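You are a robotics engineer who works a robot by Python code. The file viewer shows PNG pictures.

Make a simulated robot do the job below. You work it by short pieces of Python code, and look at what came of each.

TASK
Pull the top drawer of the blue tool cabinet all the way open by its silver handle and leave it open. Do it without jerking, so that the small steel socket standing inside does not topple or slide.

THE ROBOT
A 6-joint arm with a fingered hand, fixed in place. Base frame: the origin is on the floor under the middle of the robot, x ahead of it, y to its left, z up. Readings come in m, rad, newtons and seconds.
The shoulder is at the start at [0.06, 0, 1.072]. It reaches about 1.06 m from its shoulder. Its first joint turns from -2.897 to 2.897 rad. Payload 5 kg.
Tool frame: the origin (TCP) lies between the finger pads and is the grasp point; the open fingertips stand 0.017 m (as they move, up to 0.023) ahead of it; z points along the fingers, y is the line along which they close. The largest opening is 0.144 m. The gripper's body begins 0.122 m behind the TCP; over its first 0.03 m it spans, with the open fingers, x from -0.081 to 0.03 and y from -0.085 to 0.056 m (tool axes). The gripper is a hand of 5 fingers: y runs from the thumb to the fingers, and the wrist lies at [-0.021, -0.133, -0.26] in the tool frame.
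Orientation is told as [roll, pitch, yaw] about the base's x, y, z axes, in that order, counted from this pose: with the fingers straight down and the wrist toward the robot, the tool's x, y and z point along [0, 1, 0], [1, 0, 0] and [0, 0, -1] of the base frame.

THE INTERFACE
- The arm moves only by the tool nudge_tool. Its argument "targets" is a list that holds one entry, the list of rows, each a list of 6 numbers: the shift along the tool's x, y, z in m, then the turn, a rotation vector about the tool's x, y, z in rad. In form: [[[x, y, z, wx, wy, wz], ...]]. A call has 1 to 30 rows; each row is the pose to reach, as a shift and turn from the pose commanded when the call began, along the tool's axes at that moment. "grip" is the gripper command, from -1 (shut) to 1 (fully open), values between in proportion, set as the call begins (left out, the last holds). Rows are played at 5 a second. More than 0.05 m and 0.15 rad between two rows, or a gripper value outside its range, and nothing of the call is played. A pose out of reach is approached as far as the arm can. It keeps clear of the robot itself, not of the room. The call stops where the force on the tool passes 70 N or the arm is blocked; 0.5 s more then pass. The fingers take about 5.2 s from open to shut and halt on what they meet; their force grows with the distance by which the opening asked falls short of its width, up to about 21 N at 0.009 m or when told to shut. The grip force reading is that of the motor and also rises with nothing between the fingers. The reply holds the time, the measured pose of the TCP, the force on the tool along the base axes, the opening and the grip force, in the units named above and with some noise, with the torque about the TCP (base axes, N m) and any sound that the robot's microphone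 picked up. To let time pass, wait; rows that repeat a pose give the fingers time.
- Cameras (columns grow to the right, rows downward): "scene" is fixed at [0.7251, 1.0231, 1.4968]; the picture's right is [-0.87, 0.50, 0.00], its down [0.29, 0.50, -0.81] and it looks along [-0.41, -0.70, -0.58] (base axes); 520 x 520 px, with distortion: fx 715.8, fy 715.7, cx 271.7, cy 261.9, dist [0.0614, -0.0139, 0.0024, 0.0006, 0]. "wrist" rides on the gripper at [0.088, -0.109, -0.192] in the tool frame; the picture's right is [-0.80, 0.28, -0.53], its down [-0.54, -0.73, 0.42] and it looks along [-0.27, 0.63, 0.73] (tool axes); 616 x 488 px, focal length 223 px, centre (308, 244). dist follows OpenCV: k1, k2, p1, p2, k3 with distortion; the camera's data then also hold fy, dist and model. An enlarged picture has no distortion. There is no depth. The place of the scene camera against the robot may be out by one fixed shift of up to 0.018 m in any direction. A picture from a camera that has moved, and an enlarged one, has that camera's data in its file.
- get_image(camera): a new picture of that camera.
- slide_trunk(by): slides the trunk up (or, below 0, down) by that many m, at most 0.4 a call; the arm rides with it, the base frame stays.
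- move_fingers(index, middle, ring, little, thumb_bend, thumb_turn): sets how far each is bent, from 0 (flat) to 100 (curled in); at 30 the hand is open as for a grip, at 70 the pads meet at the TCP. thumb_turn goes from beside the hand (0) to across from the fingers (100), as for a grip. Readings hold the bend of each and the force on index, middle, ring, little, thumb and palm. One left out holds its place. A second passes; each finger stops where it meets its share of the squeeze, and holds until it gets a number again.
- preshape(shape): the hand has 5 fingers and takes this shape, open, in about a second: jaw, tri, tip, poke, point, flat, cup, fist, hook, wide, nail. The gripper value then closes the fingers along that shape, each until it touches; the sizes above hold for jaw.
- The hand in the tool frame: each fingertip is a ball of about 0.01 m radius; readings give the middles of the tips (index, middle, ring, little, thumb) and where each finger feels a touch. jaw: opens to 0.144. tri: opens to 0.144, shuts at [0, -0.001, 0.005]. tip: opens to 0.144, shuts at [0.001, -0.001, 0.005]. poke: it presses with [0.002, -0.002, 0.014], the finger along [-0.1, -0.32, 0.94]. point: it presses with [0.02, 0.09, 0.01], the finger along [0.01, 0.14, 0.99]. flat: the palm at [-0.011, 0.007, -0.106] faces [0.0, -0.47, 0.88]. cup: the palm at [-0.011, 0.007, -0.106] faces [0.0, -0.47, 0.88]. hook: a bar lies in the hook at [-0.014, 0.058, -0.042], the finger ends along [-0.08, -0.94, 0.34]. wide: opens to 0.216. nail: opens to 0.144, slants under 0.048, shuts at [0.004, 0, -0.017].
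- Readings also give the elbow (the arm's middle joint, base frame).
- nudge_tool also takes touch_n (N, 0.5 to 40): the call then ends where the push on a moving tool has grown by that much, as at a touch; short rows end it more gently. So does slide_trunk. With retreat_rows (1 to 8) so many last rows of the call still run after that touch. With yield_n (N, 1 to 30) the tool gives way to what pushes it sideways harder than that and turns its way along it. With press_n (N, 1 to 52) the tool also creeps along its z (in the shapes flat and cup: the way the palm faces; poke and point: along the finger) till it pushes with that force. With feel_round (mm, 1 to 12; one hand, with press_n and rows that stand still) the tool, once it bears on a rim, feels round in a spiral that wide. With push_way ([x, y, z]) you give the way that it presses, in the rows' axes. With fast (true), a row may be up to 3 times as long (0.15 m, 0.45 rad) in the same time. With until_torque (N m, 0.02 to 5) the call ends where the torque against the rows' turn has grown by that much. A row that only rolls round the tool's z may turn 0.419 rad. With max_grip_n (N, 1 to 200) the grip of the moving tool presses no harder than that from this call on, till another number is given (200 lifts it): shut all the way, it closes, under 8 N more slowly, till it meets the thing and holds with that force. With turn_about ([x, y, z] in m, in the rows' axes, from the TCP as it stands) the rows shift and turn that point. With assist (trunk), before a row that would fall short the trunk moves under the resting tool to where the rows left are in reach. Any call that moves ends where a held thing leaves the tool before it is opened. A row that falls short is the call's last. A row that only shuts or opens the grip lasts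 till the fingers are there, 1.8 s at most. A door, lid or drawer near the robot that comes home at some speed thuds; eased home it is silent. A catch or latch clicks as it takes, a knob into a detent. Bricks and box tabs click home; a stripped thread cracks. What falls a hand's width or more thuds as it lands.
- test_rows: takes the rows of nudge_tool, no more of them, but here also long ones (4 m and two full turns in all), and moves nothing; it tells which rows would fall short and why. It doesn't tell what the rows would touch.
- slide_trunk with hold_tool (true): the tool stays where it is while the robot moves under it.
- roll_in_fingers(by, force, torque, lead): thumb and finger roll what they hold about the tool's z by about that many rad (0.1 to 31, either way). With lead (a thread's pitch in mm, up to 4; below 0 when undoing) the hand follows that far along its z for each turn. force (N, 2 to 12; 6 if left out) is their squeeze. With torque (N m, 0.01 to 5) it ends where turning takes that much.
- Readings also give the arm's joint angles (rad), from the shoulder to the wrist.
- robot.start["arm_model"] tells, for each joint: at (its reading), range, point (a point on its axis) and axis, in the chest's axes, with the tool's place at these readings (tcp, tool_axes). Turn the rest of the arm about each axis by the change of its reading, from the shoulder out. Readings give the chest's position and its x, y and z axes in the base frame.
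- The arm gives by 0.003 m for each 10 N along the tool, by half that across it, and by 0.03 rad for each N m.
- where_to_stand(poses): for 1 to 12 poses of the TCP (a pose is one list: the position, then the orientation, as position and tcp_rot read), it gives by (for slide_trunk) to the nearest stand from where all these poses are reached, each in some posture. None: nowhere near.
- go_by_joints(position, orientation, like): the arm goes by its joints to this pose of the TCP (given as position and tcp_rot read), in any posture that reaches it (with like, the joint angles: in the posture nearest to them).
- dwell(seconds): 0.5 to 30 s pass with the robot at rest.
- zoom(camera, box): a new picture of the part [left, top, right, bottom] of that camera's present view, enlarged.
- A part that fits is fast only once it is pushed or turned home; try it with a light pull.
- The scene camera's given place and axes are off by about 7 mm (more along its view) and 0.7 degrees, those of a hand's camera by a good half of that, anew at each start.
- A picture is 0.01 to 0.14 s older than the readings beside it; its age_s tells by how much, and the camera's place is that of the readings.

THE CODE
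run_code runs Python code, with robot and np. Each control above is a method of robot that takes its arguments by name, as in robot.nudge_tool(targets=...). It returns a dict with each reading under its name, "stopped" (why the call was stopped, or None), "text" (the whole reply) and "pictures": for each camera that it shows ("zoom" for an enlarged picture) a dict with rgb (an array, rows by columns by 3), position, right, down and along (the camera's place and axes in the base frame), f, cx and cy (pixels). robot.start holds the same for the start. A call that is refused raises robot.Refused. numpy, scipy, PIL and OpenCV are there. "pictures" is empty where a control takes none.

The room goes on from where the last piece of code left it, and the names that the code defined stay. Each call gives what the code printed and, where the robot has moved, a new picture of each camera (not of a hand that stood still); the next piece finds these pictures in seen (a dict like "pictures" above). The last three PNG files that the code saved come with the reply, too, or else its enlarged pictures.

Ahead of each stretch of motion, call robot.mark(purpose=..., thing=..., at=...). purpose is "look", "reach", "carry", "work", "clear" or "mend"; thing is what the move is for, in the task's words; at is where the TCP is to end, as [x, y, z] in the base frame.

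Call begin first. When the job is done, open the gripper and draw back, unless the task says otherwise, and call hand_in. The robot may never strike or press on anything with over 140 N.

Request:
begin()

```text
The code runs in /workdir/runs/start0.
time_s: 0.0
position: [0.2083, 0.496, 1.1529]
tcp_rot: [0.0, -0.001, 0.0]
wrist_force: [0.3, -0.4, -0.6]
moment: [-0.01, -0.01, 0.01]
finger_gap: 0.1437
grip_force: 0.1
shape: jaw
bend: [30.0, 30.0, 30.0, 30.0, 30.0, 97.0]
finger forces: [0.0, 0.0, 0.0, 0.1, 0.1, 0.0]
fingertips: [[0.0084, 0.0817, 0.0049], [-0.016, 0.0826, 0.0061], [-0.0384, 0.0831, 0.0001], [-0.0613, 0.0794, -0.0265], [-0.0003, -0.0832, 0.0032]]
joint angles: [-1.538, 0.063, 0.0, 1.62, -1.192, 1.758, 1.07]
elbow: [0.0629, 0.0587, 1.4205]
trunk travel left (down, up): [-0.481, 0.109]
chest position: [-0.0004, 0.0026, 1.0715]
chest axes: [[1.0, 0.0, 0.0002], [0.0, 1.0, -0.0016], [-0.0002, 0.0016, 1.0]]
at 0 s; pictures: scene, wrist
```

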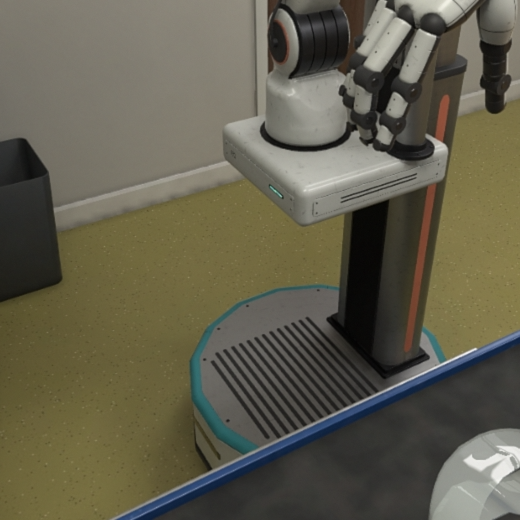

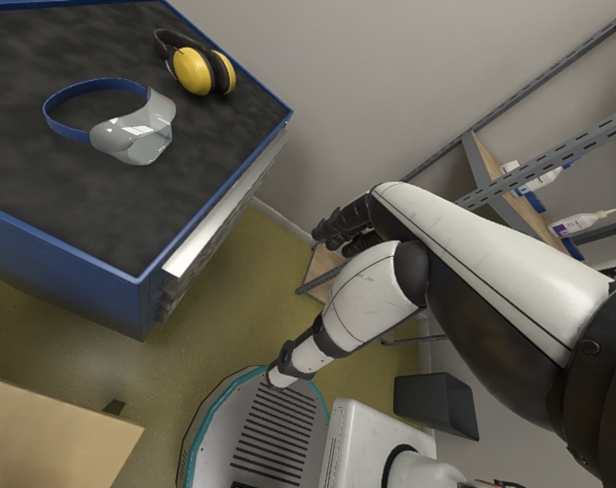

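```python
s=robot.start
for k,v in s.items():
    if k!='pictures': print(k,v)
for c,p in s['pictures'].items():
    print(c,{k:v for k,v in p.items() if k!='rgb'})
z1=robot.zoom(camera='wrist',box=[120,90,320,350])
z2=robot.zoom(camera='wrist',box=[130,230,230,350])
z3=robot.zoom(camera='scene',box=[300,280,520,500])
```

```text
stopped None
text time_s: 0.0
position: [0.2083, 0.496, 1.1529]
tcp_rot: [0.0, -0.001, 0.0]
wrist_force: [0.3, -0.4, -0.6]
moment: [-0.01, -0.01, 0.01]
finger_gap: 0.1437
grip_force: 0.1
shape: jaw
bend: [30.0, 30.0, 30.0, 30.0, 30.0, 97.0]
finger forces: [0.0, 0.0, 0.0, 0.1, 0.1, 0.0]
fingertips: [[0.0084, 0.0817, 0.0049], [-0.016, 0.0826, 0.0061], [-0.0384, 0.0831, 0.0001], [-0.0613, 0.0794, -0.0265], [-0.0003, -0.0832, 0.0032]]
joint angles: [-1.538, 0.063, 0.0, 1.62, -1.192, 1.758, 1.07]
elbow: [0.0629, 0.0587, 1.4205]
trunk travel left (down, up): [-0.481, 0.109]
chest position: [-0.0004, 0.0026, 1.0715]
chest axes: [[1.0, 0.0, 0.0002], [0.0, 1.0, -0.0016], [-0.0002, 0.0016, 1.0]]
time_s 0.0
position [0.2083, 0.496, 1.1529]
tcp_rot [0.0, -0.001, 0.0]
wrist_force [0.3, -0.4, -0.6]
moment [-0.01, -0.01, 0.01]
finger_gap 0.1437
grip_force 0.1
shape jaw
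bend [30.0, 30.0, 30.0, 30.0, 30.0, 97.0]
finger forces [0.0, 0.0, 0.0, 0.1, 0.1, 0.0]
fingertips [[0.0084, 0.0817, 0.0049], [-0.016, 0.0826, 0.0061], [-0.0384, 0.0831, 0.0001], [-0.0613, 0.0794, -0.0265], [-0.0003, -0.0832, 0.0032]]
joint angles [-1.538, 0.063, 0.0, 1.62, -1.192, 1.758, 1.07]
elbow [0.0629, 0.0587, 1.4205]
trunk travel left (down, up) [-0.481, 0.109]
chest position [-0.0004, 0.0026, 1.0715]
chest axes [[1.0, 0.0, 0.0002], [0.0, 1.0, -0.0016], [-0.0002, 0.0016, 1.0]]
arm_model {'at': [-1.53764, 0.06353, 0.0, 1.62019, -1.19241, 1.75807, 1.07006], 'range': [[-2.86234, 2.86234], [-1.46608, 2.05949], [0.0, 0.0], [0.03491, 2.56563], [-2.86234, 2.86234], [-2.86234, 2.86234], [-3.00197, 3.00197]], 'point': [[0.0602, -0.0015, -0.1714], [0.0602, -0.0018, 0.0002], [0.0605, 0.0048, 0.1061], [0.0623, 0.0592, 0.3509], [0.0668, 0.1939, 0.3752], [0.076, 0.471, 0.3442], [0.1181, 0.4712, 0.2882]], 'axis': [[-0.0002, 0.0016, -1.0], [-0.9995, 0.0331, 0.0003], [0.0, 0.0, 0.0], [-0.9995, 0.0331, 0.0003], [0.0329, 0.9933, -0.1111], [-0.3065, 0.418, -0.8552], [0.601, 0.002, -0.7993]], 'slides': [False, False, False, False, False, False, False], 'tcp': [0.209, 0.493, 0.0839], 'tool_axes': [[0.0001, 1.0, 0.0026], [1.0, -0.0001, -0.0011], [-0.0011, 0.0027, -1.0]]}
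scene {'position': array([0.7251, 1.0231, 1.4968]), 'right': array([-0.8654,  0.5011,  0.    ]), 'down': array([ 0.2923,  0.5048, -0.8123]), 'along': array([-0.407 , -0.7029, -0.5833]), 'f': 715.8, 'cx': 271.7, 'cy': 261.9, 'fy': 715.7, 'dist': array([ 0.0614, -0.0139,  0.0024,  0.0006,  0.    ]), 'model': 'radial', 'age_s': 0.12}
wrist {'position': array([0.0993, 0.5842, 1.3449]), 'right': array([ 0.2854, -0.7956,  0.5343]), 'down': array([-0.7258, -0.5435, -0.4216]), 'along': array([ 0.6259, -0.2676, -0.7326]), 'f': 222.9, 'cx': 308.0, 'cy': 244.0, 'age_s': 0.102}
at 0 s; pictures: 002_zoom.png, 003_zoom.png, 004_zoom.png
```

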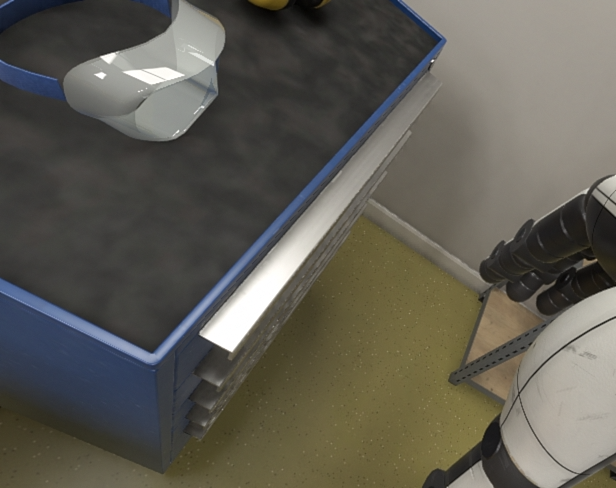

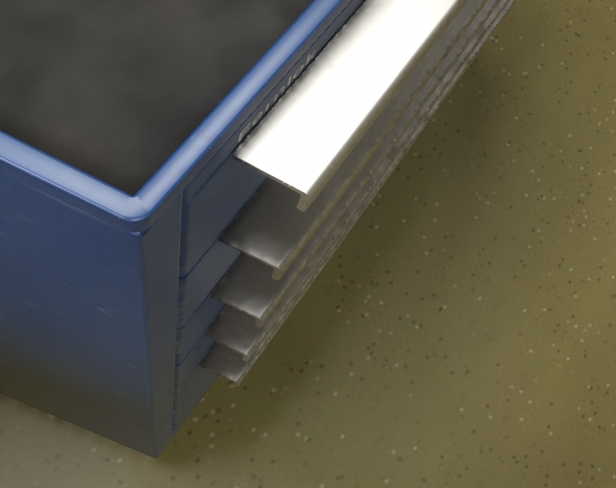

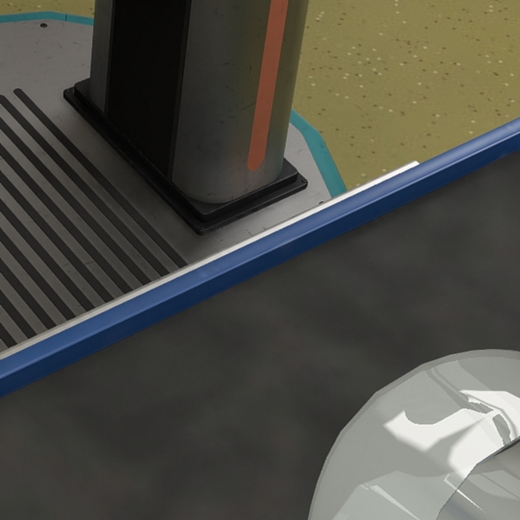

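```python
import cv2
from PIL import Image
def ray(p,u,v):
    if 'dist' in p and p.get('dist') is not None:
        K=np.array([[p['f'],0,p['cx']],[0,p.get('fy',p['f']),p['cy']],[0,0,1]])
        x,y=cv2.undistortPoints(np.array([[[u,v]]],float),K,np.array(p['dist']))[0,0]
    else:
        x=(u-p['cx'])/p['f']; y=(v-p['cy'])/p.get('fy',p['f'])
    d=np.array(p['right'])*x+np.array(p['down'])*y+np.array(p['along'])
    return np.array(p['position']),d/np.linalg.norm(d)
def proj(p,X):
    d=np.array(X)-p['position']; z=d@p['along']
    x=d@p['right']/z; y=d@p['down']/z
    if p.get('dist') is not None:
        k1,k2,p1,p2,k3=p['dist']; r2=x*x+y*y; a=1+k1*r2+k2*r2*r2
        x,y=x*a+2*p1*x*y+p2*(r2+2*x*x), y*a+p1*(r2+2*y*y)+2*p2*x*y
    return np.array([p['cx']+p['f']*x,p['cy']+p.get('fy',p['f'])*y])
def tri(*rays):
    A=np.zeros((3,3));b=np.zeros(3)
    for o,d in rays:
        M=np.eye(3)-np.outer(d,d);A+=M;b+=M@o
    X=np.linalg.solve(A,b)
    return X,[np.linalg.norm(np.cross(X-o,d)) for o,d in rays]
def atz(r,z):
    o,d=r; return o+d*(z-o[2])/d[2]
Z1,Z2,Z3=[z['pictures']['zoom'] for z in (z1,z2,z3)]
for Z in (Z1,Z2,Z3): print({k:v for k,v in Z.items() if k!='rgb'})
print(tri(ray(Z2,307,193),ray(Z3,415,161)))
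print('bottom',atz(ray(Z2,158,457),0),atz(ray(Z2,158,457),0.1))
z4=robot.zoom(camera='wrist',box=[250,90,330,170])
z5=robot.zoom(camera='scene',box=[430,310,520,400])
z6=robot.zoom(camera='scene',box=[100,430,190,520])
Z4,Z5,Z6=[z['pictures']['zoom'] for z in (z4,z5,z6)]
```

```text
{'position': array([0.0993, 0.5842, 1.3449]), 'right': array([ 0.2854, -0.7956,  0.5343]), 'down': array([-0.7258, -0.5435, -0.4216]), 'along': array([ 0.6259, -0.2676, -0.7326]), 'f': 418.3, 'cx': 473.2, 'cy': 289.0, 'age_s': 0.102}
{'position': array([0.0993, 0.5842, 1.3449]), 'right': array([ 0.2854, -0.7956,  0.5343]), 'down': array([-0.7258, -0.5435, -0.4216]), 'along': array([ 0.6259, -0.2676, -0.7326]), 'f': 906.3, 'cx': 828.5, 'cy': 56.9, 'age_s': 0.102}
{'position': array([0.7251, 1.0231, 1.4968]), 'right': array([-0.8654,  0.5011,  0.    ]), 'down': array([ 0.2923,  0.5048, -0.8123]), 'along': array([-0.407 , -0.7029, -0.5833]), 'f': 1704.7, 'cx': -66.8, 'cy': -42.2, 'age_s': 0.12}
(array([0.22719404, 0.62137769, 0.94887474]), [np.float64(0.002209221007012131), np.float64(0.0022092210070123715)])
bottom [0.19585738 0.66717121 0.        ] [0.18867786 0.66100189 0.1       ]
at 0 s; pictures: 005_zoom.png, 006_zoom.png, 007_zoom.png
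```

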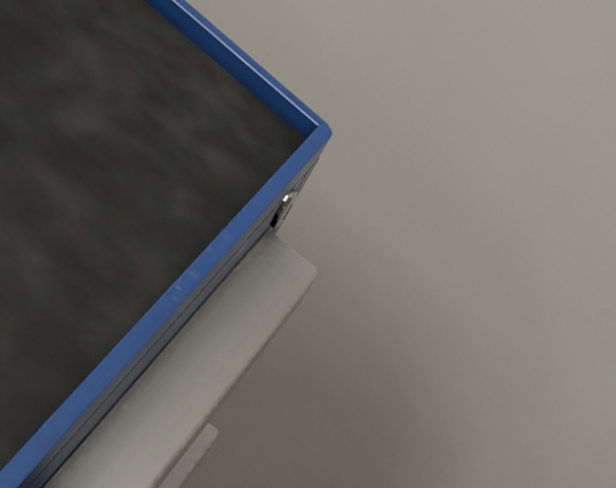

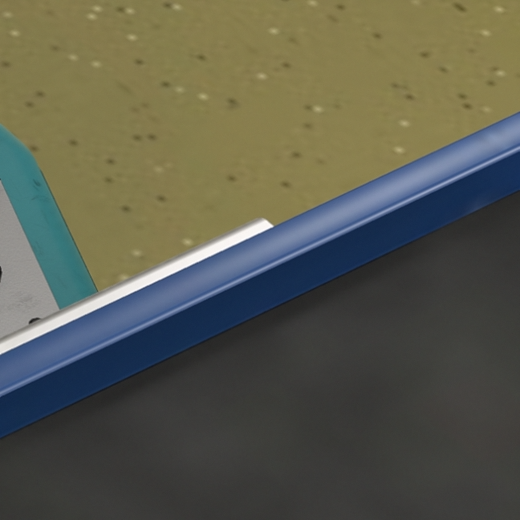

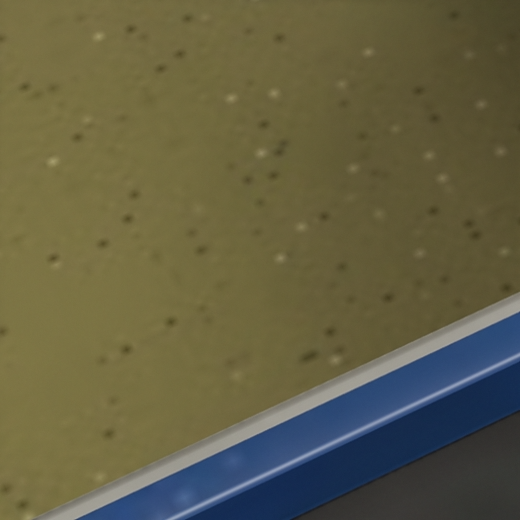

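```python
np.set_printoptions(precision=4,suppress=True)
X,e=tri(ray(Z2,306,193),ray(Z5,262,217));print(X,e)
for h in (X[2]-0.015,X[2],X[2]+0.015):
    print('h',h)
    print('near front',atz(ray(Z2,306,193),h),'near back',atz(ray(Z2,235,154),h))
    print('far front',atz(ray(Z4,318,270),h),'far back',atz(ray(Z4,274,231),h))
    print('scene',atz(ray(Z5,262,217),h),atz(ray(Z5,0,337),h),atz(ray(Z6,520,291),h),atz(ray(Z6,32,520),h))
# heights along vertical line
def zon(r,P):
    o,d=r; t=((P[:2]-o[:2])@d[:2])/(d[:2]@d[:2]); return o+t*d
for n,(u,v) in dict(lip=(303,211),h2=(277,269),l2=(275,280),h3=(258,319),h4=(245,354),h5=(236,381)).items():
    print(n,zon(ray(Z2,u,v),X))
B=atz(ray(Z2,235,154),X[2])
for n,(u,v) in dict(h2=(219,239),h3=(211,294),h4=(205,333),h5=(201,364)).items():
    print(n,zon(ray(Z2,u,v),B))
for h in (0.98,1.0,1.02,1.04):
    print(h,atz(ray(Z2,140,218),h),atz(ray(Z4,331,130),h),atz(ray(Z5,520,113),h),atz(ray(Z6,78,520),h))
```

```text
[0.2271 0.6214 0.9493] [np.float64(0.0025342734345554134), np.float64(0.0025342734345553414)]
h 0.9342979921612343
near front [0.2304 0.6249 0.9343] near back [0.2308 0.6553 0.9343]
far front [0.7996 0.6267 0.9343] far back [0.8016 0.6561 0.9343]
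scene [0.2147 0.608  0.9343] [0.2821 0.6083 0.9343] [0.5752 0.6111 0.9343] [0.6586 0.6123 0.9343]
h 0.9492979921612343
near front [0.2256 0.6234 0.9493] near back [0.226  0.6527 0.9493]
far front [0.774  0.6252 0.9493] far back [0.7759 0.6535 0.9493]
scene [0.2283 0.6191 0.9493] [0.2939 0.6193 0.9493] [0.5792 0.6221 0.9493] [0.6604 0.6232 0.9493]
h 0.9642979921612344
near front [0.2208 0.6219 0.9643] near back [0.2212 0.6501 0.9643]
far front [0.7484 0.6236 0.9643] far back [0.7503 0.6509 0.9643]
scene [0.2419 0.6302 0.9643] [0.3057 0.6304 0.9643] [0.5832 0.6331 0.9643] [0.6622 0.6342 0.9643]
lip [0.2267 0.6225 0.9236]
h2 [0.2261 0.6243 0.8255]
l2 [0.2264 0.6235 0.8035]
h3 [0.2259 0.6249 0.7069]
h4 [0.2258 0.6254 0.5926]
h5 [0.2258 0.6251 0.4771]
h2 [0.2256 0.6535 0.8293]
h3 [0.2256 0.6534 0.7137]
h4 [0.2256 0.6534 0.6003]
h5 [0.2259 0.653  0.4805]
0.98 [0.1835 0.6564 0.98  ] [0.835  0.6598 0.98  ] [0.1938 0.6445 0.98  ] [0.6584 0.6489 0.98  ]
1.0 [0.1789 0.6525 1.    ] [0.7947 0.6556 1.    ] [0.2144 0.6591 1.    ] [0.661  0.6634 1.    ]
1.02 [0.1743 0.6485 1.02  ] [0.7544 0.6515 1.02  ] [0.2349 0.6738 1.02  ] [0.6635 0.6779 1.02  ]
1.04 [0.1697 0.6446 1.04  ] [0.7141 0.6473 1.04  ] [0.2555 0.6884 1.04  ] [0.6661 0.6924 1.04  ]
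at 0 s; pictures: none, as the robot has not moved
```

```python
from scipy.spatial.transform import Rotation as Rot, Slerp
R00=np.array([[0,1,0],[1,0,0],[0,0,-1]],float).T
def Rof(rpy): return Rot.from_euler('xyz',rpy).as_matrix()@R00
def rpyof(R): return Rot.from_matrix(R@R00.T).as_euler('xyz')
am=s['arm_model']
def fk(q,full=False):
    T=np.eye(4); pts=[]
    for i in range(7):
        a=np.array(am['axis'][i]);p=np.array(am['point'][i])
        pts.append((T@np.r_[p,1])[:3])
        if np.linalg.norm(a)<.5: continue
        R=Rot.from_rotvec(a/np.linalg.norm(a)*(q[i]-am['at'][i])).as_matrix()
        M=np.eye(4);M[:3,:3]=R;M[:3,3]=p-R@p;T=T@M
    c=np.array(s['chest position'])
    P=(T@np.r_[am['tcp'],1])[:3]+c; R=T[:3,:3]@np.array(am['tool_axes']).T
    return (P,R,np.array(pts)+c) if full else (P,R)
from scipy.optimize import least_squares
idx=[0,1,3,4,5,6]
def ik(P,R,q0):
    def f(x):
        q=np.zeros(7);q[idx]=x;p,r=fk(q)
        return np.r_[p-P,0.3*Rot.from_matrix(r@R.T).as_rotvec()]
    o=least_squares(f,np.array(q0)[idx]);q=np.zeros(7);q[idx]=o.x
    return q,np.linalg.norm(o.fun)
def Rgrasp(pitch,up=True):
    z=np.array([0,np.cos(pitch),np.sin(pitch)]);x=np.array([1.,0,0])*(1 if up else -1)
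    return np.c_[x,np.cross(z,x),z]
P0=np.array(s['position']);R0=Rof(s['tcp_rot'])
def rows_for(Pc,Rc,poses):
    return [list(map(float,np.r_[Rc.T@(P-Pc),Rot.from_matrix(Rc.T@R).as_rotvec()])) for P,R in poses]
for up in (True,False):
  for pitch in (0,0.3):
    Rg=Rgrasp(pitch,up);Pp=np.array([0.5,0.54,0.935])
    sl=Slerp([0,1],Rot.from_matrix([R0,Rg]))
    poses=[(P0+(Pp-P0)*t,sl(t).as_matrix()) for t in np.linspace(0,1,17)[1:]]
    poses+=[(np.array([0.5,y,0.935]),Rg) for y in (0.63,0.55,0.45,0.35,0.25,0.2)]
    q=np.array(am['at']);print(up,pitch,rpyof(Rg))
    for i,(P,R) in enumerate(poses):
        q,e=ik(P,R,q)
        if i%4==3 or i>15: print(i,q,round(e,4))
    print(robot.test_rows(targets=[rows_for(P0,R0,poses)])['text'])
zz=robot.zoom(camera='scene',box=[320,0,520,200])
zz=robot.zoom(camera='wrist',box=[250,160,470,400])
```

```text
solution.py:74: UserWarning: Gimbal lock detected. Setting third angle to zero since it is not possible to uniquely determine all angles.
True 0 [1.5708 1.5708 0.    ]
3 [-1.2248  0.0344  0.      1.7532 -0.7057  1.3356  1.3443] 0.0
7 [-0.9323  0.0945  0.      1.8708 -0.136   0.9629  1.3725] 0.0
11 [-0.7124  0.2655  0.      1.9375  0.5897  0.7656  1.0902] 0.0
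15 [-0.5874  0.524   0.      1.9241  1.2804  0.8475  0.7045] 0.0
16 [-0.7221  0.6385  0.      1.7248  1.2967  0.7484  0.8764] 0.0
17 [-0.6038  0.5354  0.      1.9046  1.2862  0.8357  0.7212] 0.0
18 [-0.4237  0.437   0.      2.0714  1.1896  0.9598  0.5722] 0.0
19 [-0.2092  0.3758  0.      2.1721  1.0234  1.0965  0.4503] 0.0
20 [0.0264 0.3577 0.     2.2011 0.8139 1.2424 0.3403] 0.0
21 [0.1448 0.3657 0.     2.1877 0.7022 1.3176 0.2875] 0.0
every row is in reach
fingertips at the last pose, as now bent (base frame): [[0.509, 0.205, 0.854], [0.484, 0.206, 0.854], [0.461, 0.2, 0.853], [0.439, 0.174, 0.856], [0.5, 0.203, 1.019]]
True 0.3 [3.1416 1.2708 1.5708]
3 [-1.18   -0.0039  0.      1.8036 -0.5915  1.2316  1.2997] 0.0
7 [-0.8468  0.0743  0.      1.9561  0.1817  0.8439  1.0991] 0.0
11 [-0.625   0.3234  0.      2.0163  1.053   0.8461  0.5328] 0.0
15 [-0.5398  0.6772  0.      1.9493  1.5508  1.182   0.1997] 0.0
16 [-0.6832  0.7667  0.      1.7667  1.6682  1.0571  0.3149] 0.0
17 [-0.5572  0.6858  0.      1.9316  1.5663  1.1686  0.2112] 0.0
18 [-0.367   0.6144  0.      2.0796  1.3853  1.2969  0.1079] 0.0
19 [-0.1446  0.5761  0.      2.1601  1.1561  1.4152  0.0284] 0.0
20 [ 0.0928  0.5719  0.      2.1683  0.8986  1.5318 -0.0313] 0.0
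21 [ 0.2093  0.5827  0.      2.1449  0.7671  1.5935 -0.0564] 0.0
every row is in reach
fingertips at the last pose, as now bent (base frame): [[0.509, 0.228, 0.86], [0.484, 0.23, 0.859], [0.461, 0.224, 0.856], [0.439, 0.198, 0.852], [0.5, 0.178, 1.016]]
False 0 [ 1.5708 -1.5708  0.    ]
3 [-1.4533 -0.1562  0.      2.1745 -1.4678  0.9678  1.7261] 0.0
7 [-1.1349 -0.0056  0.      2.5038 -2.9883  0.9718  2.9803] 0.0
11 [-0.7338  0.6177  0.      2.2763 -4.1947  1.9924  2.8386] 0.0
15 [-0.5428  1.1974  0.      1.5455 -5.0471  2.6018  2.4458] 0.0
16 [-0.6737  1.279   0.      1.3346 -4.7102  2.3328  2.6994] 0.0
17 [-0.5586  1.2047  0.      1.5256 -5.0056  2.5713  2.4763] 0.0
18 [-0.3876  1.1473  0.      1.6909 -5.5093  2.929   2.1022] 0.0
19 [-0.1809  1.0777  0.      1.8097 -5.9427  3.1417  1.8652] 0.017
20 [ 0.0424  1.0282  0.      1.8734 -6.1585  3.1417  1.8651] 0.0336
21 [ 0.1544  1.0134  0.      1.883  -6.2553  3.1417  1.8773] 0.0414
would fall short: row 8, 9, 10, 11, 12, 13, 14, 15, 16, 17, 18, 19, 20, 21, 22 (row 8: joint 4 at its end (1 is at the shoulder); short by 0.007 m and 0.035 rad; the last pose is in reach with the trunk moved by -0.4 m; with assist the robot looks for a place from which the rows are in reach)
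fingertips at the last pose, as now bent (base frame): [[0.491, 0.205, 1.017], [0.516, 0.206, 1.017], [0.539, 0.2, 1.018], [0.561, 0.174, 1.015], [0.5, 0.203, 0.853]]
False 0.3 [ 3.1416 -1.2708 -1.5708]
3 [-1.4847 -0.1562  0.      2.218  -1.5955  1.0127  1.8875] 0.0
7 [-1.1813  0.1099  0.      2.5305 -3.0651  1.3223  2.9721] 0.0
11 [-0.7914  0.8196  0.      2.1781 -4.4018  2.5206  2.5231] 0.0
15 [-0.6075  1.4088  0.      1.2387 -5.3719  3.1418  2.0477] 0.0337
16 [-0.7375  1.5426  0.      0.9831 -5.621   3.5652  1.659 ] 0.0
17 [-0.6243  1.427   0.      1.2093 -5.3496  3.1418  2.0501] 0.0281
18 [-0.4382  1.2333  0.      1.5239 -5.5914  3.1418  1.9992] 0.0739
19 [-0.2234  1.0995  0.      1.7465 -5.8346  3.1417  1.9471] 0.1019
20 [ 0.0087  1.03    0.      1.8719 -6.0593  3.1417  1.9193] 0.1199
21 [ 0.1269  1.0138  0.      1.9051 -6.1597  3.1416  1.9182] 0.1271
would fall short: row 8, 9, 10, 11, 12, 13, 14, 15, 16, 17, 18, 19, 20, 21, 22 (row 8: joint 4 at its end (1 is at the shoulder); short by 0.013 m and 0.07 rad; no clear posture reaches the last pose from here; it does with the tool turned by [-0.524, 0.0, 0.0] rad about the base axes; with assist the robot looks for a place from which the rows are in reach)
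fingertips at the last pose, as now bent (base frame): [[0.491, 0.18, 1.014], [0.516, 0.181, 1.016], [0.539, 0.175, 1.015], [0.561, 0.151, 1.004], [0.5, 0.227, 0.857]]
at 0 s; pictures: scene, wrist, 012_zoom.png, 013_zoom.png
```

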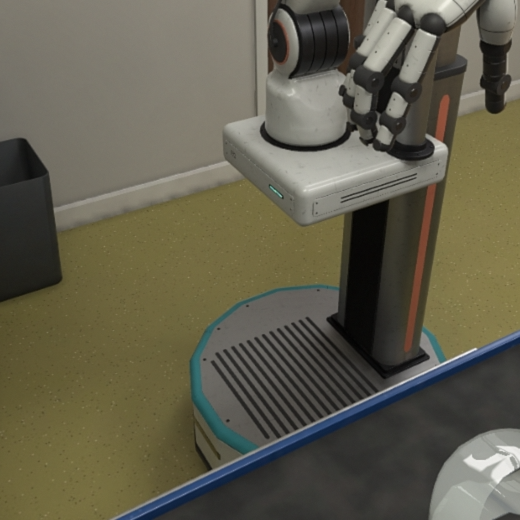

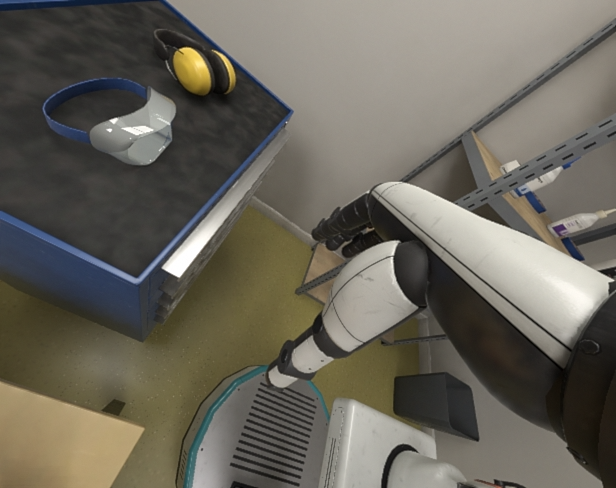

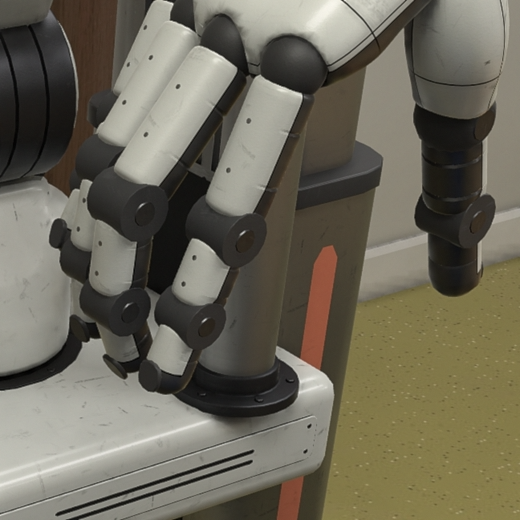

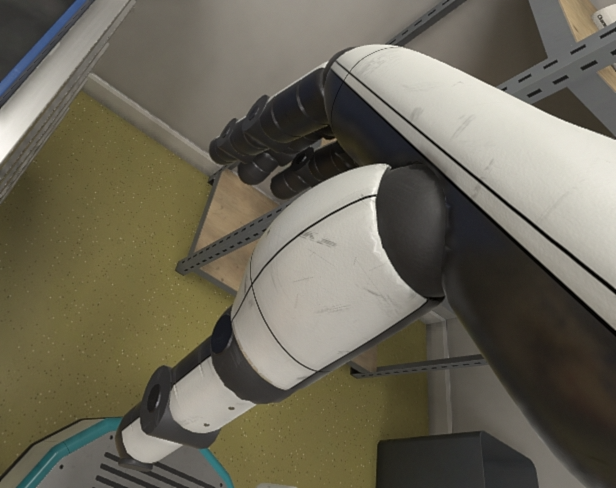

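```python
Zs=robot.zoom(camera='scene',box=[320,0,520,200])['pictures']['zoom']
def aty(r,y):
    o,d=r; return o+d*(y-o[1])/d[1]
for t in s['fingertips']:
    print(t,proj(Zs,P0+R0@np.array(t)))
for n,(u,v,x) in dict(iMCP=(293,65,.018),iPIP=(228,235,.014),iDIP=(190,318,.011),itip=(168,372,.009),mMCP=(222,40,-.006),mPIP=(128,207,-.011),mDIP=(113,310,-.014),mtip=(130,358,-.016),tMP=(455,115,0),tIP=(455,218,0),ttip=(455,275,0)).items():
    print(n,R0.T@(aty(ray(Zs,u,v),P0[1]+x)-P0))
W0=s['pictures']['wrist']
print('shelf feet',atz(ray(W0,298,292),0),atz(ray(W0,384,341),0))
print('bin',atz(ray(W0,396,380),0))
```

```text
[0.0084, 0.0817, 0.0049] [168.0334 415.339 ]
[-0.016, 0.0826, 0.0061] [129.3927 394.2351]
[-0.0384, 0.0831, 0.0001] [ 97.2838 359.9427]
[-0.0613, 0.0794, -0.0265] [ 76.8021 278.2677]
[-0.0003, -0.0832, 0.0032] [458.8918 315.568 ]
iMCP [ 0.018   0.0487 -0.1314]
iPIP [ 0.014   0.0664 -0.0694]
iDIP [ 0.011   0.078  -0.0371]
itip [ 0.009   0.0845 -0.015 ]
mMCP [-0.006   0.0624 -0.1361]
mPIP [-0.011   0.0952 -0.0775]
mDIP [-0.014   0.096  -0.0347]
mtip [-0.016   0.0839 -0.0104]
tMP [ 0.     -0.0578 -0.0898]
tIP [ 0.     -0.069  -0.0443]
ttip [ 0.     -0.0756 -0.0174]
shelf feet [0.8243 0.0304 0.    ] [ 0.8458 -0.8367  0.    ]
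bin [ 0.6099 -0.9928  0.    ]
at 0 s; pictures: 015_zoom.png
```

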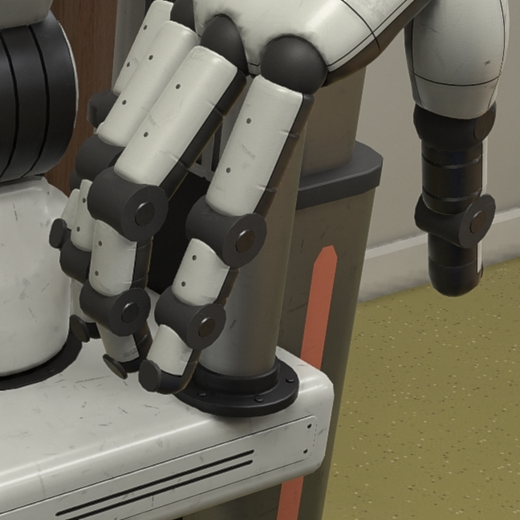

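```python
pitch=0.15
Rg=Rgrasp(pitch);Pp=np.array([0.52,0.54,0.915])
sl=Slerp([0,1],Rot.from_matrix([R0,Rg]))
def ease(n,a=0.25):
    t=(np.arange(n)+.5)/n; v=np.minimum(1,np.minimum(t,1-t)/a); v=np.sin(v*np.pi/2); c=np.cumsum(v); return c/c[-1]
poses=[(P0+(Pp-P0)*t,sl(t).as_matrix()) for t in ease(21)]
rows=rows_for(P0,R0,poses)
print(np.linalg.norm(np.diff(np.array(rows)[:,3:],axis=0),axis=1).max())
robot.mark(purpose='reach',thing='silver handle of the top drawer',at=Pp.tolist())
r=robot.nudge_tool(targets=[rows],grip=-0.1)
Pc,Rc=Pp.copy(),Rg.copy()
print(r['text'])
```

```text
0.1268972649501643
time_s: 5.3
position: [0.5192, 0.5394, 0.9161]
tcp_rot: [3.122, 1.424, 1.554]
wrist_force: [-0.8, -0.3, -0.7]
moment: [0.04, -0.03, -0.04]
finger_gap: 0.0648
grip_force: 0.1
shape: jaw
bend: [52.0, 52.0, 52.0, 52.0, 52.0, 100.0]
finger forces: [0.0, 0.0, 0.1, 0.0, 0.0, 0.0]
fingertips: [[0.0078, 0.0435, 0.0062], [-0.0155, 0.0421, 0.006], [-0.039, 0.0426, 0.0], [-0.0596, 0.0458, -0.0172], [0.0001, -0.0447, 0.0044]]
joint angles: [-0.538, 0.656, 0.0, 1.888, 1.435, 1.014, 0.412]
elbow: [0.2722, 0.1274, 1.3267]
joints allow a turn about the tool's z of: [2.443, -2.269]
trunk travel left (down, up): [-0.481, 0.109]
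chest position: [0.0, 0.0015, 1.0713]
chest axes: [[1.0, 0.0, -0.001], [0.0, 1.0, -0.0015], [0.001, 0.0015, 1.0]]
at 5 s; pictures: scene, wrist
```

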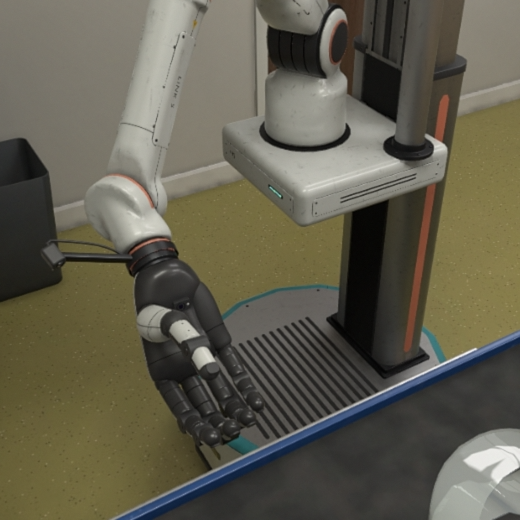

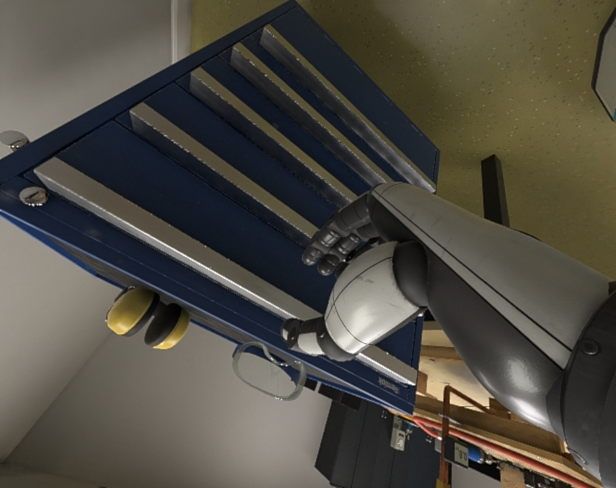

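```python
W1=seen['wrist'];S1=seen['scene'];r1=r
print({k:v for k,v in W1.items() if k!='rgb'})
A1=robot.zoom(camera='wrist',box=[0,125,110,215])['pictures']['zoom']
A2=robot.zoom(camera='wrist',box=[340,335,445,420])['pictures']['zoom']
A3=robot.zoom(camera='wrist',box=[230,210,400,370])['pictures']['zoom']
```

```text
{'position': array([0.6073, 0.334 , 0.9955]), 'right': array([-0.7932, -0.4903, -0.3612]), 'down': array([-0.5461,  0.3105,  0.778 ]), 'along': array([-0.2693,  0.8144, -0.5141]), 'f': 222.9, 'cx': 308.0, 'cy': 244.0, 'age_s': 0.097}
at 5 s; pictures: 018_zoom.png, 019_zoom.png, 020_zoom.png
```

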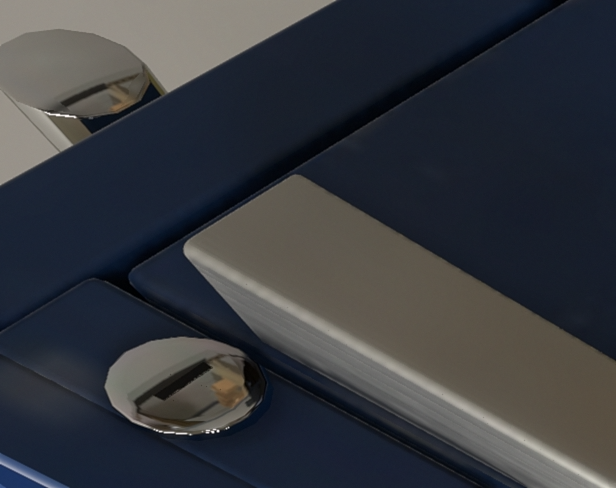

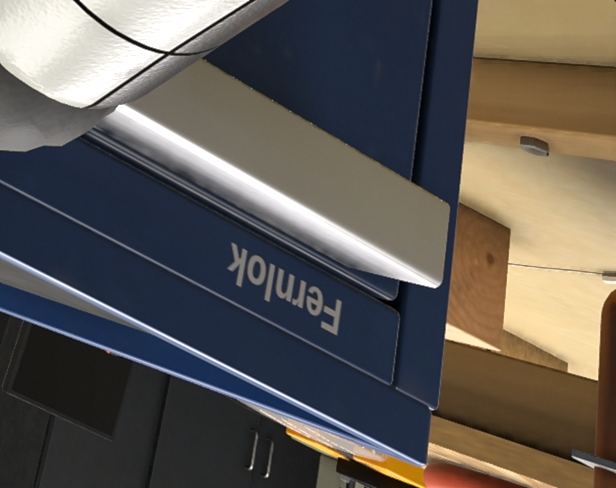

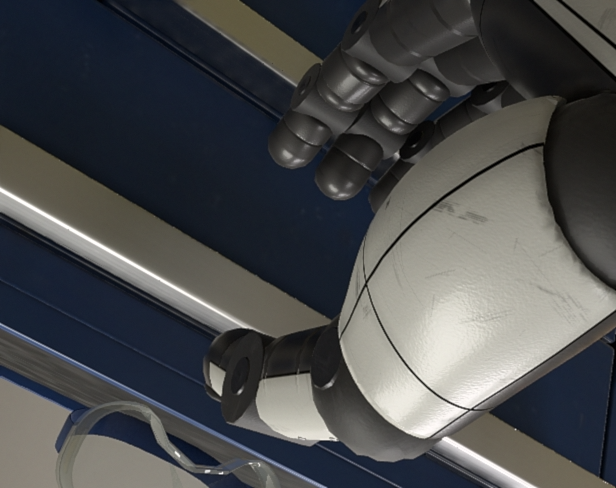

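```python
print('near front top',tri(ray(Z2,306,193),ray(A2,441,288)))
print('near back top',tri(ray(Z2,235,154),ray(A2,354,268)))
print('near lip bottom',tri(ray(Z2,303,211),ray(A2,450,203)))
print('far front top',tri(ray(Z4,318,270),ray(A1,183,247)))
print('far back top',tri(ray(Z4,274,231),ray(A1,258,337)))
print('cab corner',tri(ray(Z2,140,221),ray(A2,426,466)))
Pm=np.array(r1['position']);Rm=Rof(r1['tcp_rot'])
for t in r1['fingertips']:
    X=Pm+Rm@np.array(t);print(X,proj(A3,X),proj(S1,X))
for y in (0.62,0.625,0.63):
    print(y,aty(ray(A1,183,247),y),aty(ray(A1,298,173),y),aty(ray(A2,441,288),y),aty(ray(A2,450,203),y),aty(ray(A3,0,125),y),aty(ray(A3,0,193),y))
```

```text
near front top (array([0.2335, 0.6252, 0.9223]), [np.float64(0.0010860290938818934), np.float64(0.0010860290938818034)])
near back top (array([0.2337, 0.6562, 0.9225]), [np.float64(0.0013811528518795624), np.float64(0.0013811528518796465)])
near lip bottom (array([0.2338, 0.6243, 0.899 ]), [np.float64(0.0005886811094094794), np.float64(0.0005886811094095569)])
far front top (array([0.8074, 0.6278, 0.9256]), [np.float64(0.00355645769950554), np.float64(0.0035564576995055215)])
far back top (array([0.8065, 0.6573, 0.9269]), [np.float64(0.0038955655713702945), np.float64(0.0038955655713701315)])
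cab corner (array([0.1866, 0.6592, 0.9626]), [np.float64(5.2785350123372396e-05), np.float64(5.2785350123516805e-05)])
[0.5271 0.5519 0.874 ] [288.3332 147.7169] [211.5725 457.2851]
[0.5038 0.5515 0.8753] [334.7852 181.4649] [230.5979 447.456 ]
[0.4803 0.5455 0.8738] [390.0942 205.7401] [246.9941 436.1248]
[0.4598 0.5289 0.8681] [460.3167 211.7997] [255.9775 422.5515]
[0.5192 0.5372 0.961 ] [229.9126 380.697 ] [208.2038 388.2476]
0.62 [0.8001 0.62   0.9246] [0.8006 0.62   0.9021] [0.2385 0.62   0.9232] [0.2384 0.62   0.9002] [0.6206 0.62   0.9019] [0.6055 0.62   0.9256]
0.625 [0.8035 0.625  0.9234] [0.804  0.625  0.9005] [0.232  0.625  0.9219] [0.2319 0.625  0.8985] [0.6209 0.625  0.9003] [0.6055 0.625  0.9244]
0.63 [0.8068 0.63   0.9221] [0.8074 0.63   0.8989] [0.2256 0.63   0.9206] [0.2255 0.63   0.8968] [0.6211 0.63   0.8986] [0.6055 0.63   0.9231]
at 5 s; pictures: none, as the robot has not moved
```

```python
B1=robot.zoom(camera='scene',box=[150,340,300,490])['pictures']['zoom']
im=B1['rgb'].copy()
for t in r1['fingertips']:
    X=Pm+Rm@np.array(t);print(proj(B1,X))
print({k:v for k,v in B1.items() if k!='rgb'})
```

```text
[213.8537 406.128 ]
[279.5025 372.6606]
[336.1466 333.9214]
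[367.2021 287.3699]
[201.6304 169.1196]
{'position': array([0.7251, 1.0231, 1.4968]), 'right': array([-0.8654,  0.5011,  0.    ]), 'down': array([ 0.2923,  0.5048, -0.8123]), 'along': array([-0.407 , -0.7029, -0.5833]), 'f': 2487.9, 'cx': 421.7, 'cy': -268.5, 'age_s': 0.115}
at 5 s; pictures: 021_zoom.png
```

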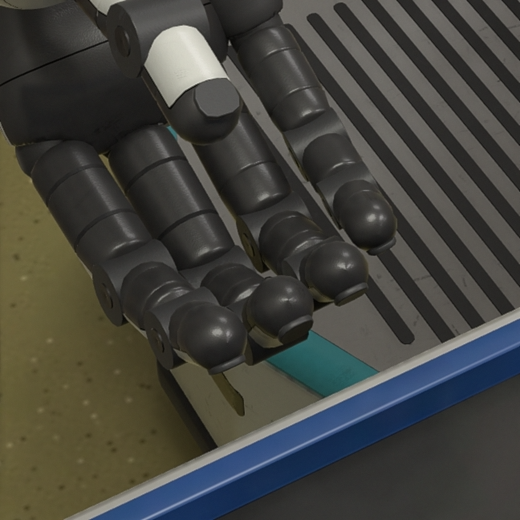

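```python
for z in (0.9235,0.9255):
    print(atz(ray(B1,520,305+68),z),atz(ray(B1,63,520+68),z))
```

```text
[0.4605 0.6232 0.9235] [0.6045 0.6236 0.9235]
[0.4615 0.6246 0.9255] [0.6049 0.625  0.9255]
at 5 s; pictures: none, as the robot has not moved
```

```python
Pg=np.array([0.522,0.631,0.914])
poses=[(Pc+(Pg-Pc)*t,Rg) for t in ease(9,0.45)]
robot.mark(purpose='reach',thing='silver handle of the top drawer',at=Pg.tolist())
r=robot.nudge_tool(targets=[rows_for(Pc,Rc,poses)],grip=-0.3)
Pc=Pg.copy()
print(r['text'])
C1=robot.zoom(camera='wrist',box=[240,230,380,350])['pictures']['zoom']
C2=robot.zoom(camera='scene',box=[170,370,320,520])['pictures']['zoom']
```

```text
time_s: 7.5
position: [0.5209, 0.6289, 0.9132]
tcp_rot: [-3.108, 1.419, 1.607]
wrist_force: [0.0, 0.3, 0.2]
moment: [-0.01, 0.02, 0.01]
finger_gap: 0.0496
grip_force: 0.1
shape: jaw
bend: [56.0, 56.0, 56.0, 56.0, 56.0, 100.0]
finger forces: [0.0, 0.0, 0.0, 0.1, 0.0, 0.1]
fingertips: [[0.0076, 0.0346, 0.0056], [-0.0142, 0.0357, 0.006], [-0.0396, 0.036, 0.0003], [-0.06, 0.0393, -0.0168], [0.0002, -0.0365, 0.0046]]
joint angles: [-0.672, 0.763, 0.0, 1.691, 1.504, 0.909, 0.553]
elbow: [0.2728, 0.1686, 1.2997]
joints allow a turn about the tool's z of: [3.491, -2.443]
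trunk travel left (down, up): [-0.481, 0.109]
chest position: [0.0001, 0.0018, 1.0713]
chest axes: [[1.0, 0.0, -0.001], [0.0, 1.0, -0.0018], [0.001, 0.0018, 1.0]]
at 8 s; pictures: scene, wrist, 023_zoom.png, 024_zoom.png
```

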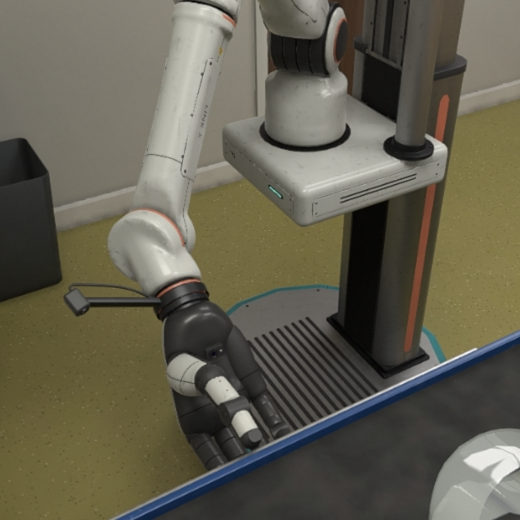

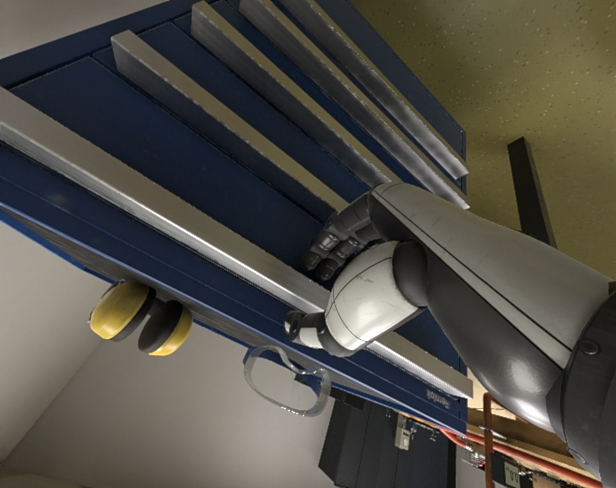

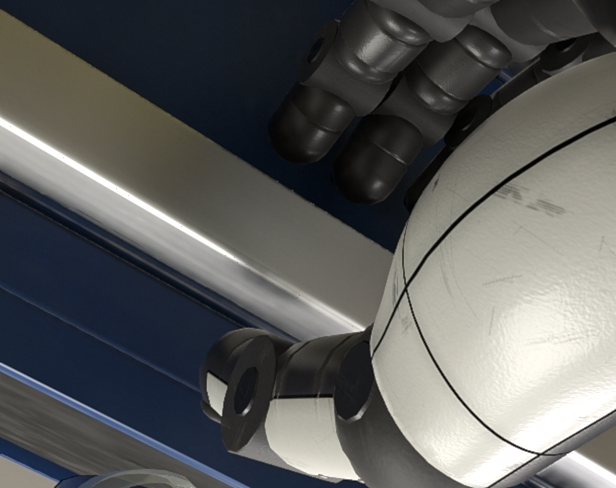

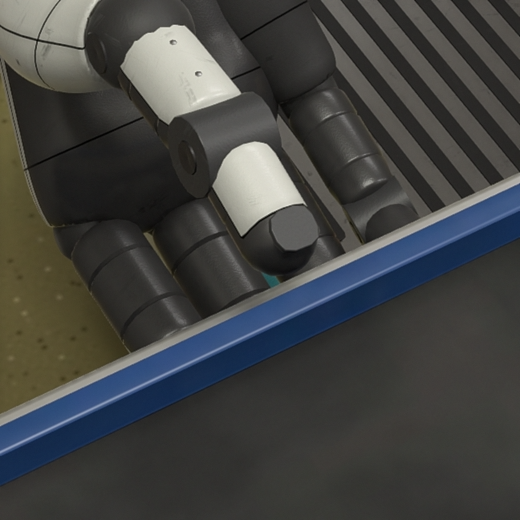

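```python
W2=seen['wrist'];S2=seen['scene'];r2=r
Pg=Pc+np.array([0,0.002,0.0005])
robot.mark(purpose='reach',thing='silver handle of the top drawer',at=Pg.tolist())
r=robot.nudge_tool(targets=[rows_for(Pc,Rc,[(Pg,Rg)]*8)],grip=-1)
Pc=Pg.copy()
print(r['text'])
C1=robot.zoom(camera='wrist',box=[240,230,380,350])['pictures']['zoom']
C2=robot.zoom(camera='scene',box=[170,370,320,520])['pictures']['zoom']
def tips(r):
    P=np.array(r['position']);R=Rof(r['tcp_rot']);return np.array([P+R@np.array(t) for t in r['fingertips']])
print(tips(r))
```

```text
time_s: 9.6
position: [0.5223, 0.6341, 0.9164]
tcp_rot: [3.12, 1.417, 1.555]
wrist_force: [-0.1, 1.9, 0.5]
mean force: [0.35, 0.38, 0.16]
moment: [0.25, -0.43, 0.12]
finger_gap: 0.0095
grip_force: 21.4
shape: jaw
bend: [69.0, 70.0, 67.0, 70.0, 65.0, 100.0]
finger forces: [9.5, 5.1, 2.3, 5.1, 20.0, 0.0]
fingertips: [[0.0082, 0.0135, 0.005], [-0.0154, 0.0095, 0.0052], [-0.0391, 0.0175, 0.001], [-0.0609, 0.0119, -0.0172], [0.0004, -0.0202, 0.0038]]
touch: [[0.0087, 0.0104, -0.0049], [-0.0162, 0.0113, -0.0048], [-0.0392, 0.0112, -0.0054], [-0.0649, 0.0112, -0.0067], [0.0001, -0.0124, 0.0027]]
joint angles: [-0.675, 0.766, 0.0, 1.684, 1.51, 0.908, 0.546]
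elbow: [0.2719, 0.1698, 1.2976]
joints allow a turn about the tool's z of: [3.491, -2.443]
trunk travel left (down, up): [-0.481, 0.109]
chest position: [0.0001, 0.002, 1.0713]
chest axes: [[1.0, 0.0001, -0.001], [-0.0001, 1.0, -0.0019], [0.001, 0.0019, 1.0]]
[[0.5305 0.6412 0.9039]
 [0.5069 0.6406 0.9078]
 [0.4832 0.6376 0.8991]
 [0.4615 0.6186 0.9018]
 [0.5226 0.6348 0.9369]]
at 10 s; pictures: scene, wrist, 027_zoom.png, 028_zoom.png
```

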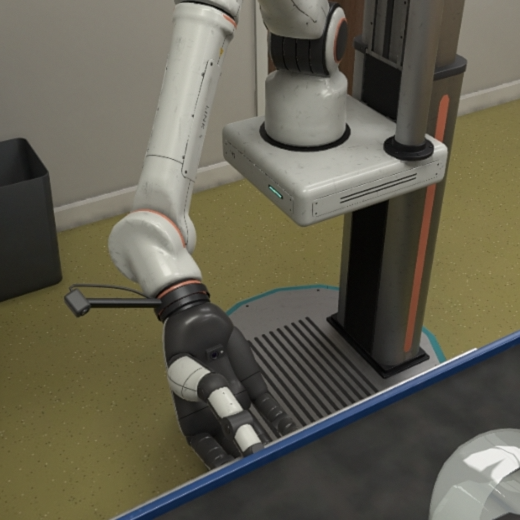

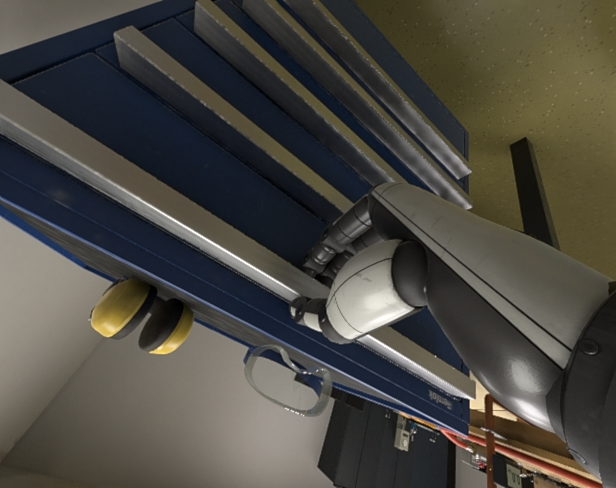

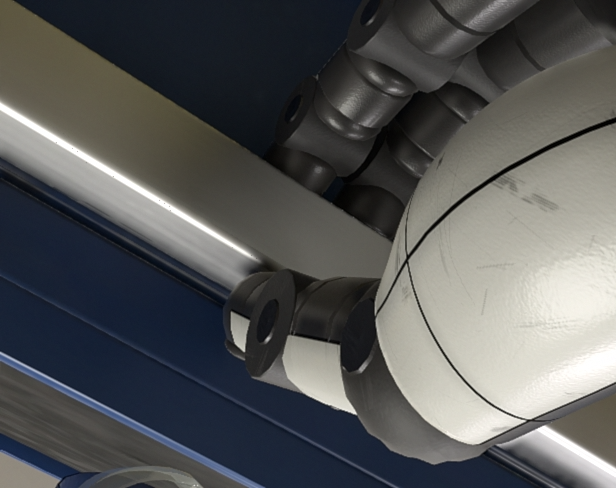

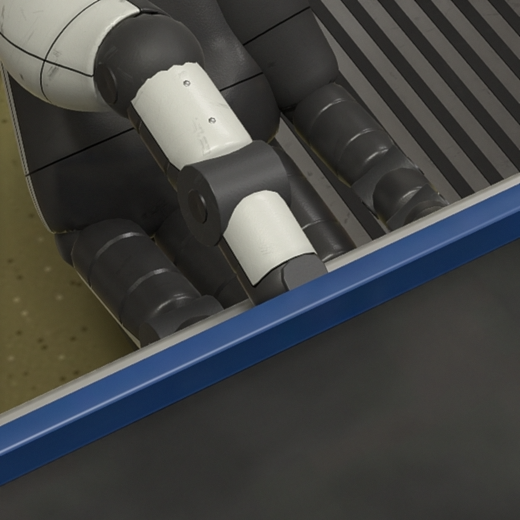

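```python
rg=r;Wg=seen['wrist'];Pgrip=Pc.copy()
dpull=np.array([0.0035,-1,0])
Pe=Pc+dpull*0.04
n=30
v=np.interp(np.arange(n),[0,4,14,23,26,29],[0.3,1.0,1.2,2.2,2.0,0.6]);c=np.cumsum(v)/v.sum()
robot.mark(purpose='work',thing='top drawer, by its silver handle',at=Pe.tolist())
r=robot.nudge_tool(targets=[rows_for(Pc,Rc,[(Pc+(Pe-Pc)*t,Rg) for t in c])],touch_n=35)
print(r['text'],r['stopped'])
if r['stopped'] is None: Pc=Pe.copy()
```

```text
time_s: 15.8
position: [0.5214, 0.5939, 0.9162]
tcp_rot: [3.1, 1.412, 1.532]
wrist_force: [-0.2, 4.2, 0.1]
moment: [0.25, -0.45, 0.05]
finger_gap: 0.0084
grip_force: 20.8
shape: jaw
bend: [69.0, 70.0, 67.0, 70.0, 65.0, 100.0]
finger forces: [10.9, 3.9, 2.7, 8.2, 19.2, 0.0]
fingertips: [[0.0078, 0.0117, 0.0042], [-0.0157, 0.0092, 0.0059], [-0.0394, 0.0163, 0.0003], [-0.0609, 0.0119, -0.0172], [0.0004, -0.0202, 0.0038]]
touch: [[0.0089, 0.0116, -0.0051], [-0.0164, 0.0108, -0.005], [-0.039, 0.0115, -0.0056], [-0.0649, 0.0102, -0.0075], [0.0007, -0.0123, 0.0026]]
joint angles: [-0.62, 0.721, 0.0, 1.777, 1.497, 0.958, 0.469]
elbow: [0.2743, 0.1532, 1.3117]
joints allow a turn about the tool's z of: [3.491, -2.443]
trunk travel left (down, up): [-0.481, 0.109]
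chest position: [0.0001, 0.002, 1.0713]
chest axes: [[1.0, 0.0, -0.0011], [0.0, 1.0, -0.002], [0.0011, 0.002, 1.0]] None
at 16 s; pictures: scene, wrist
```

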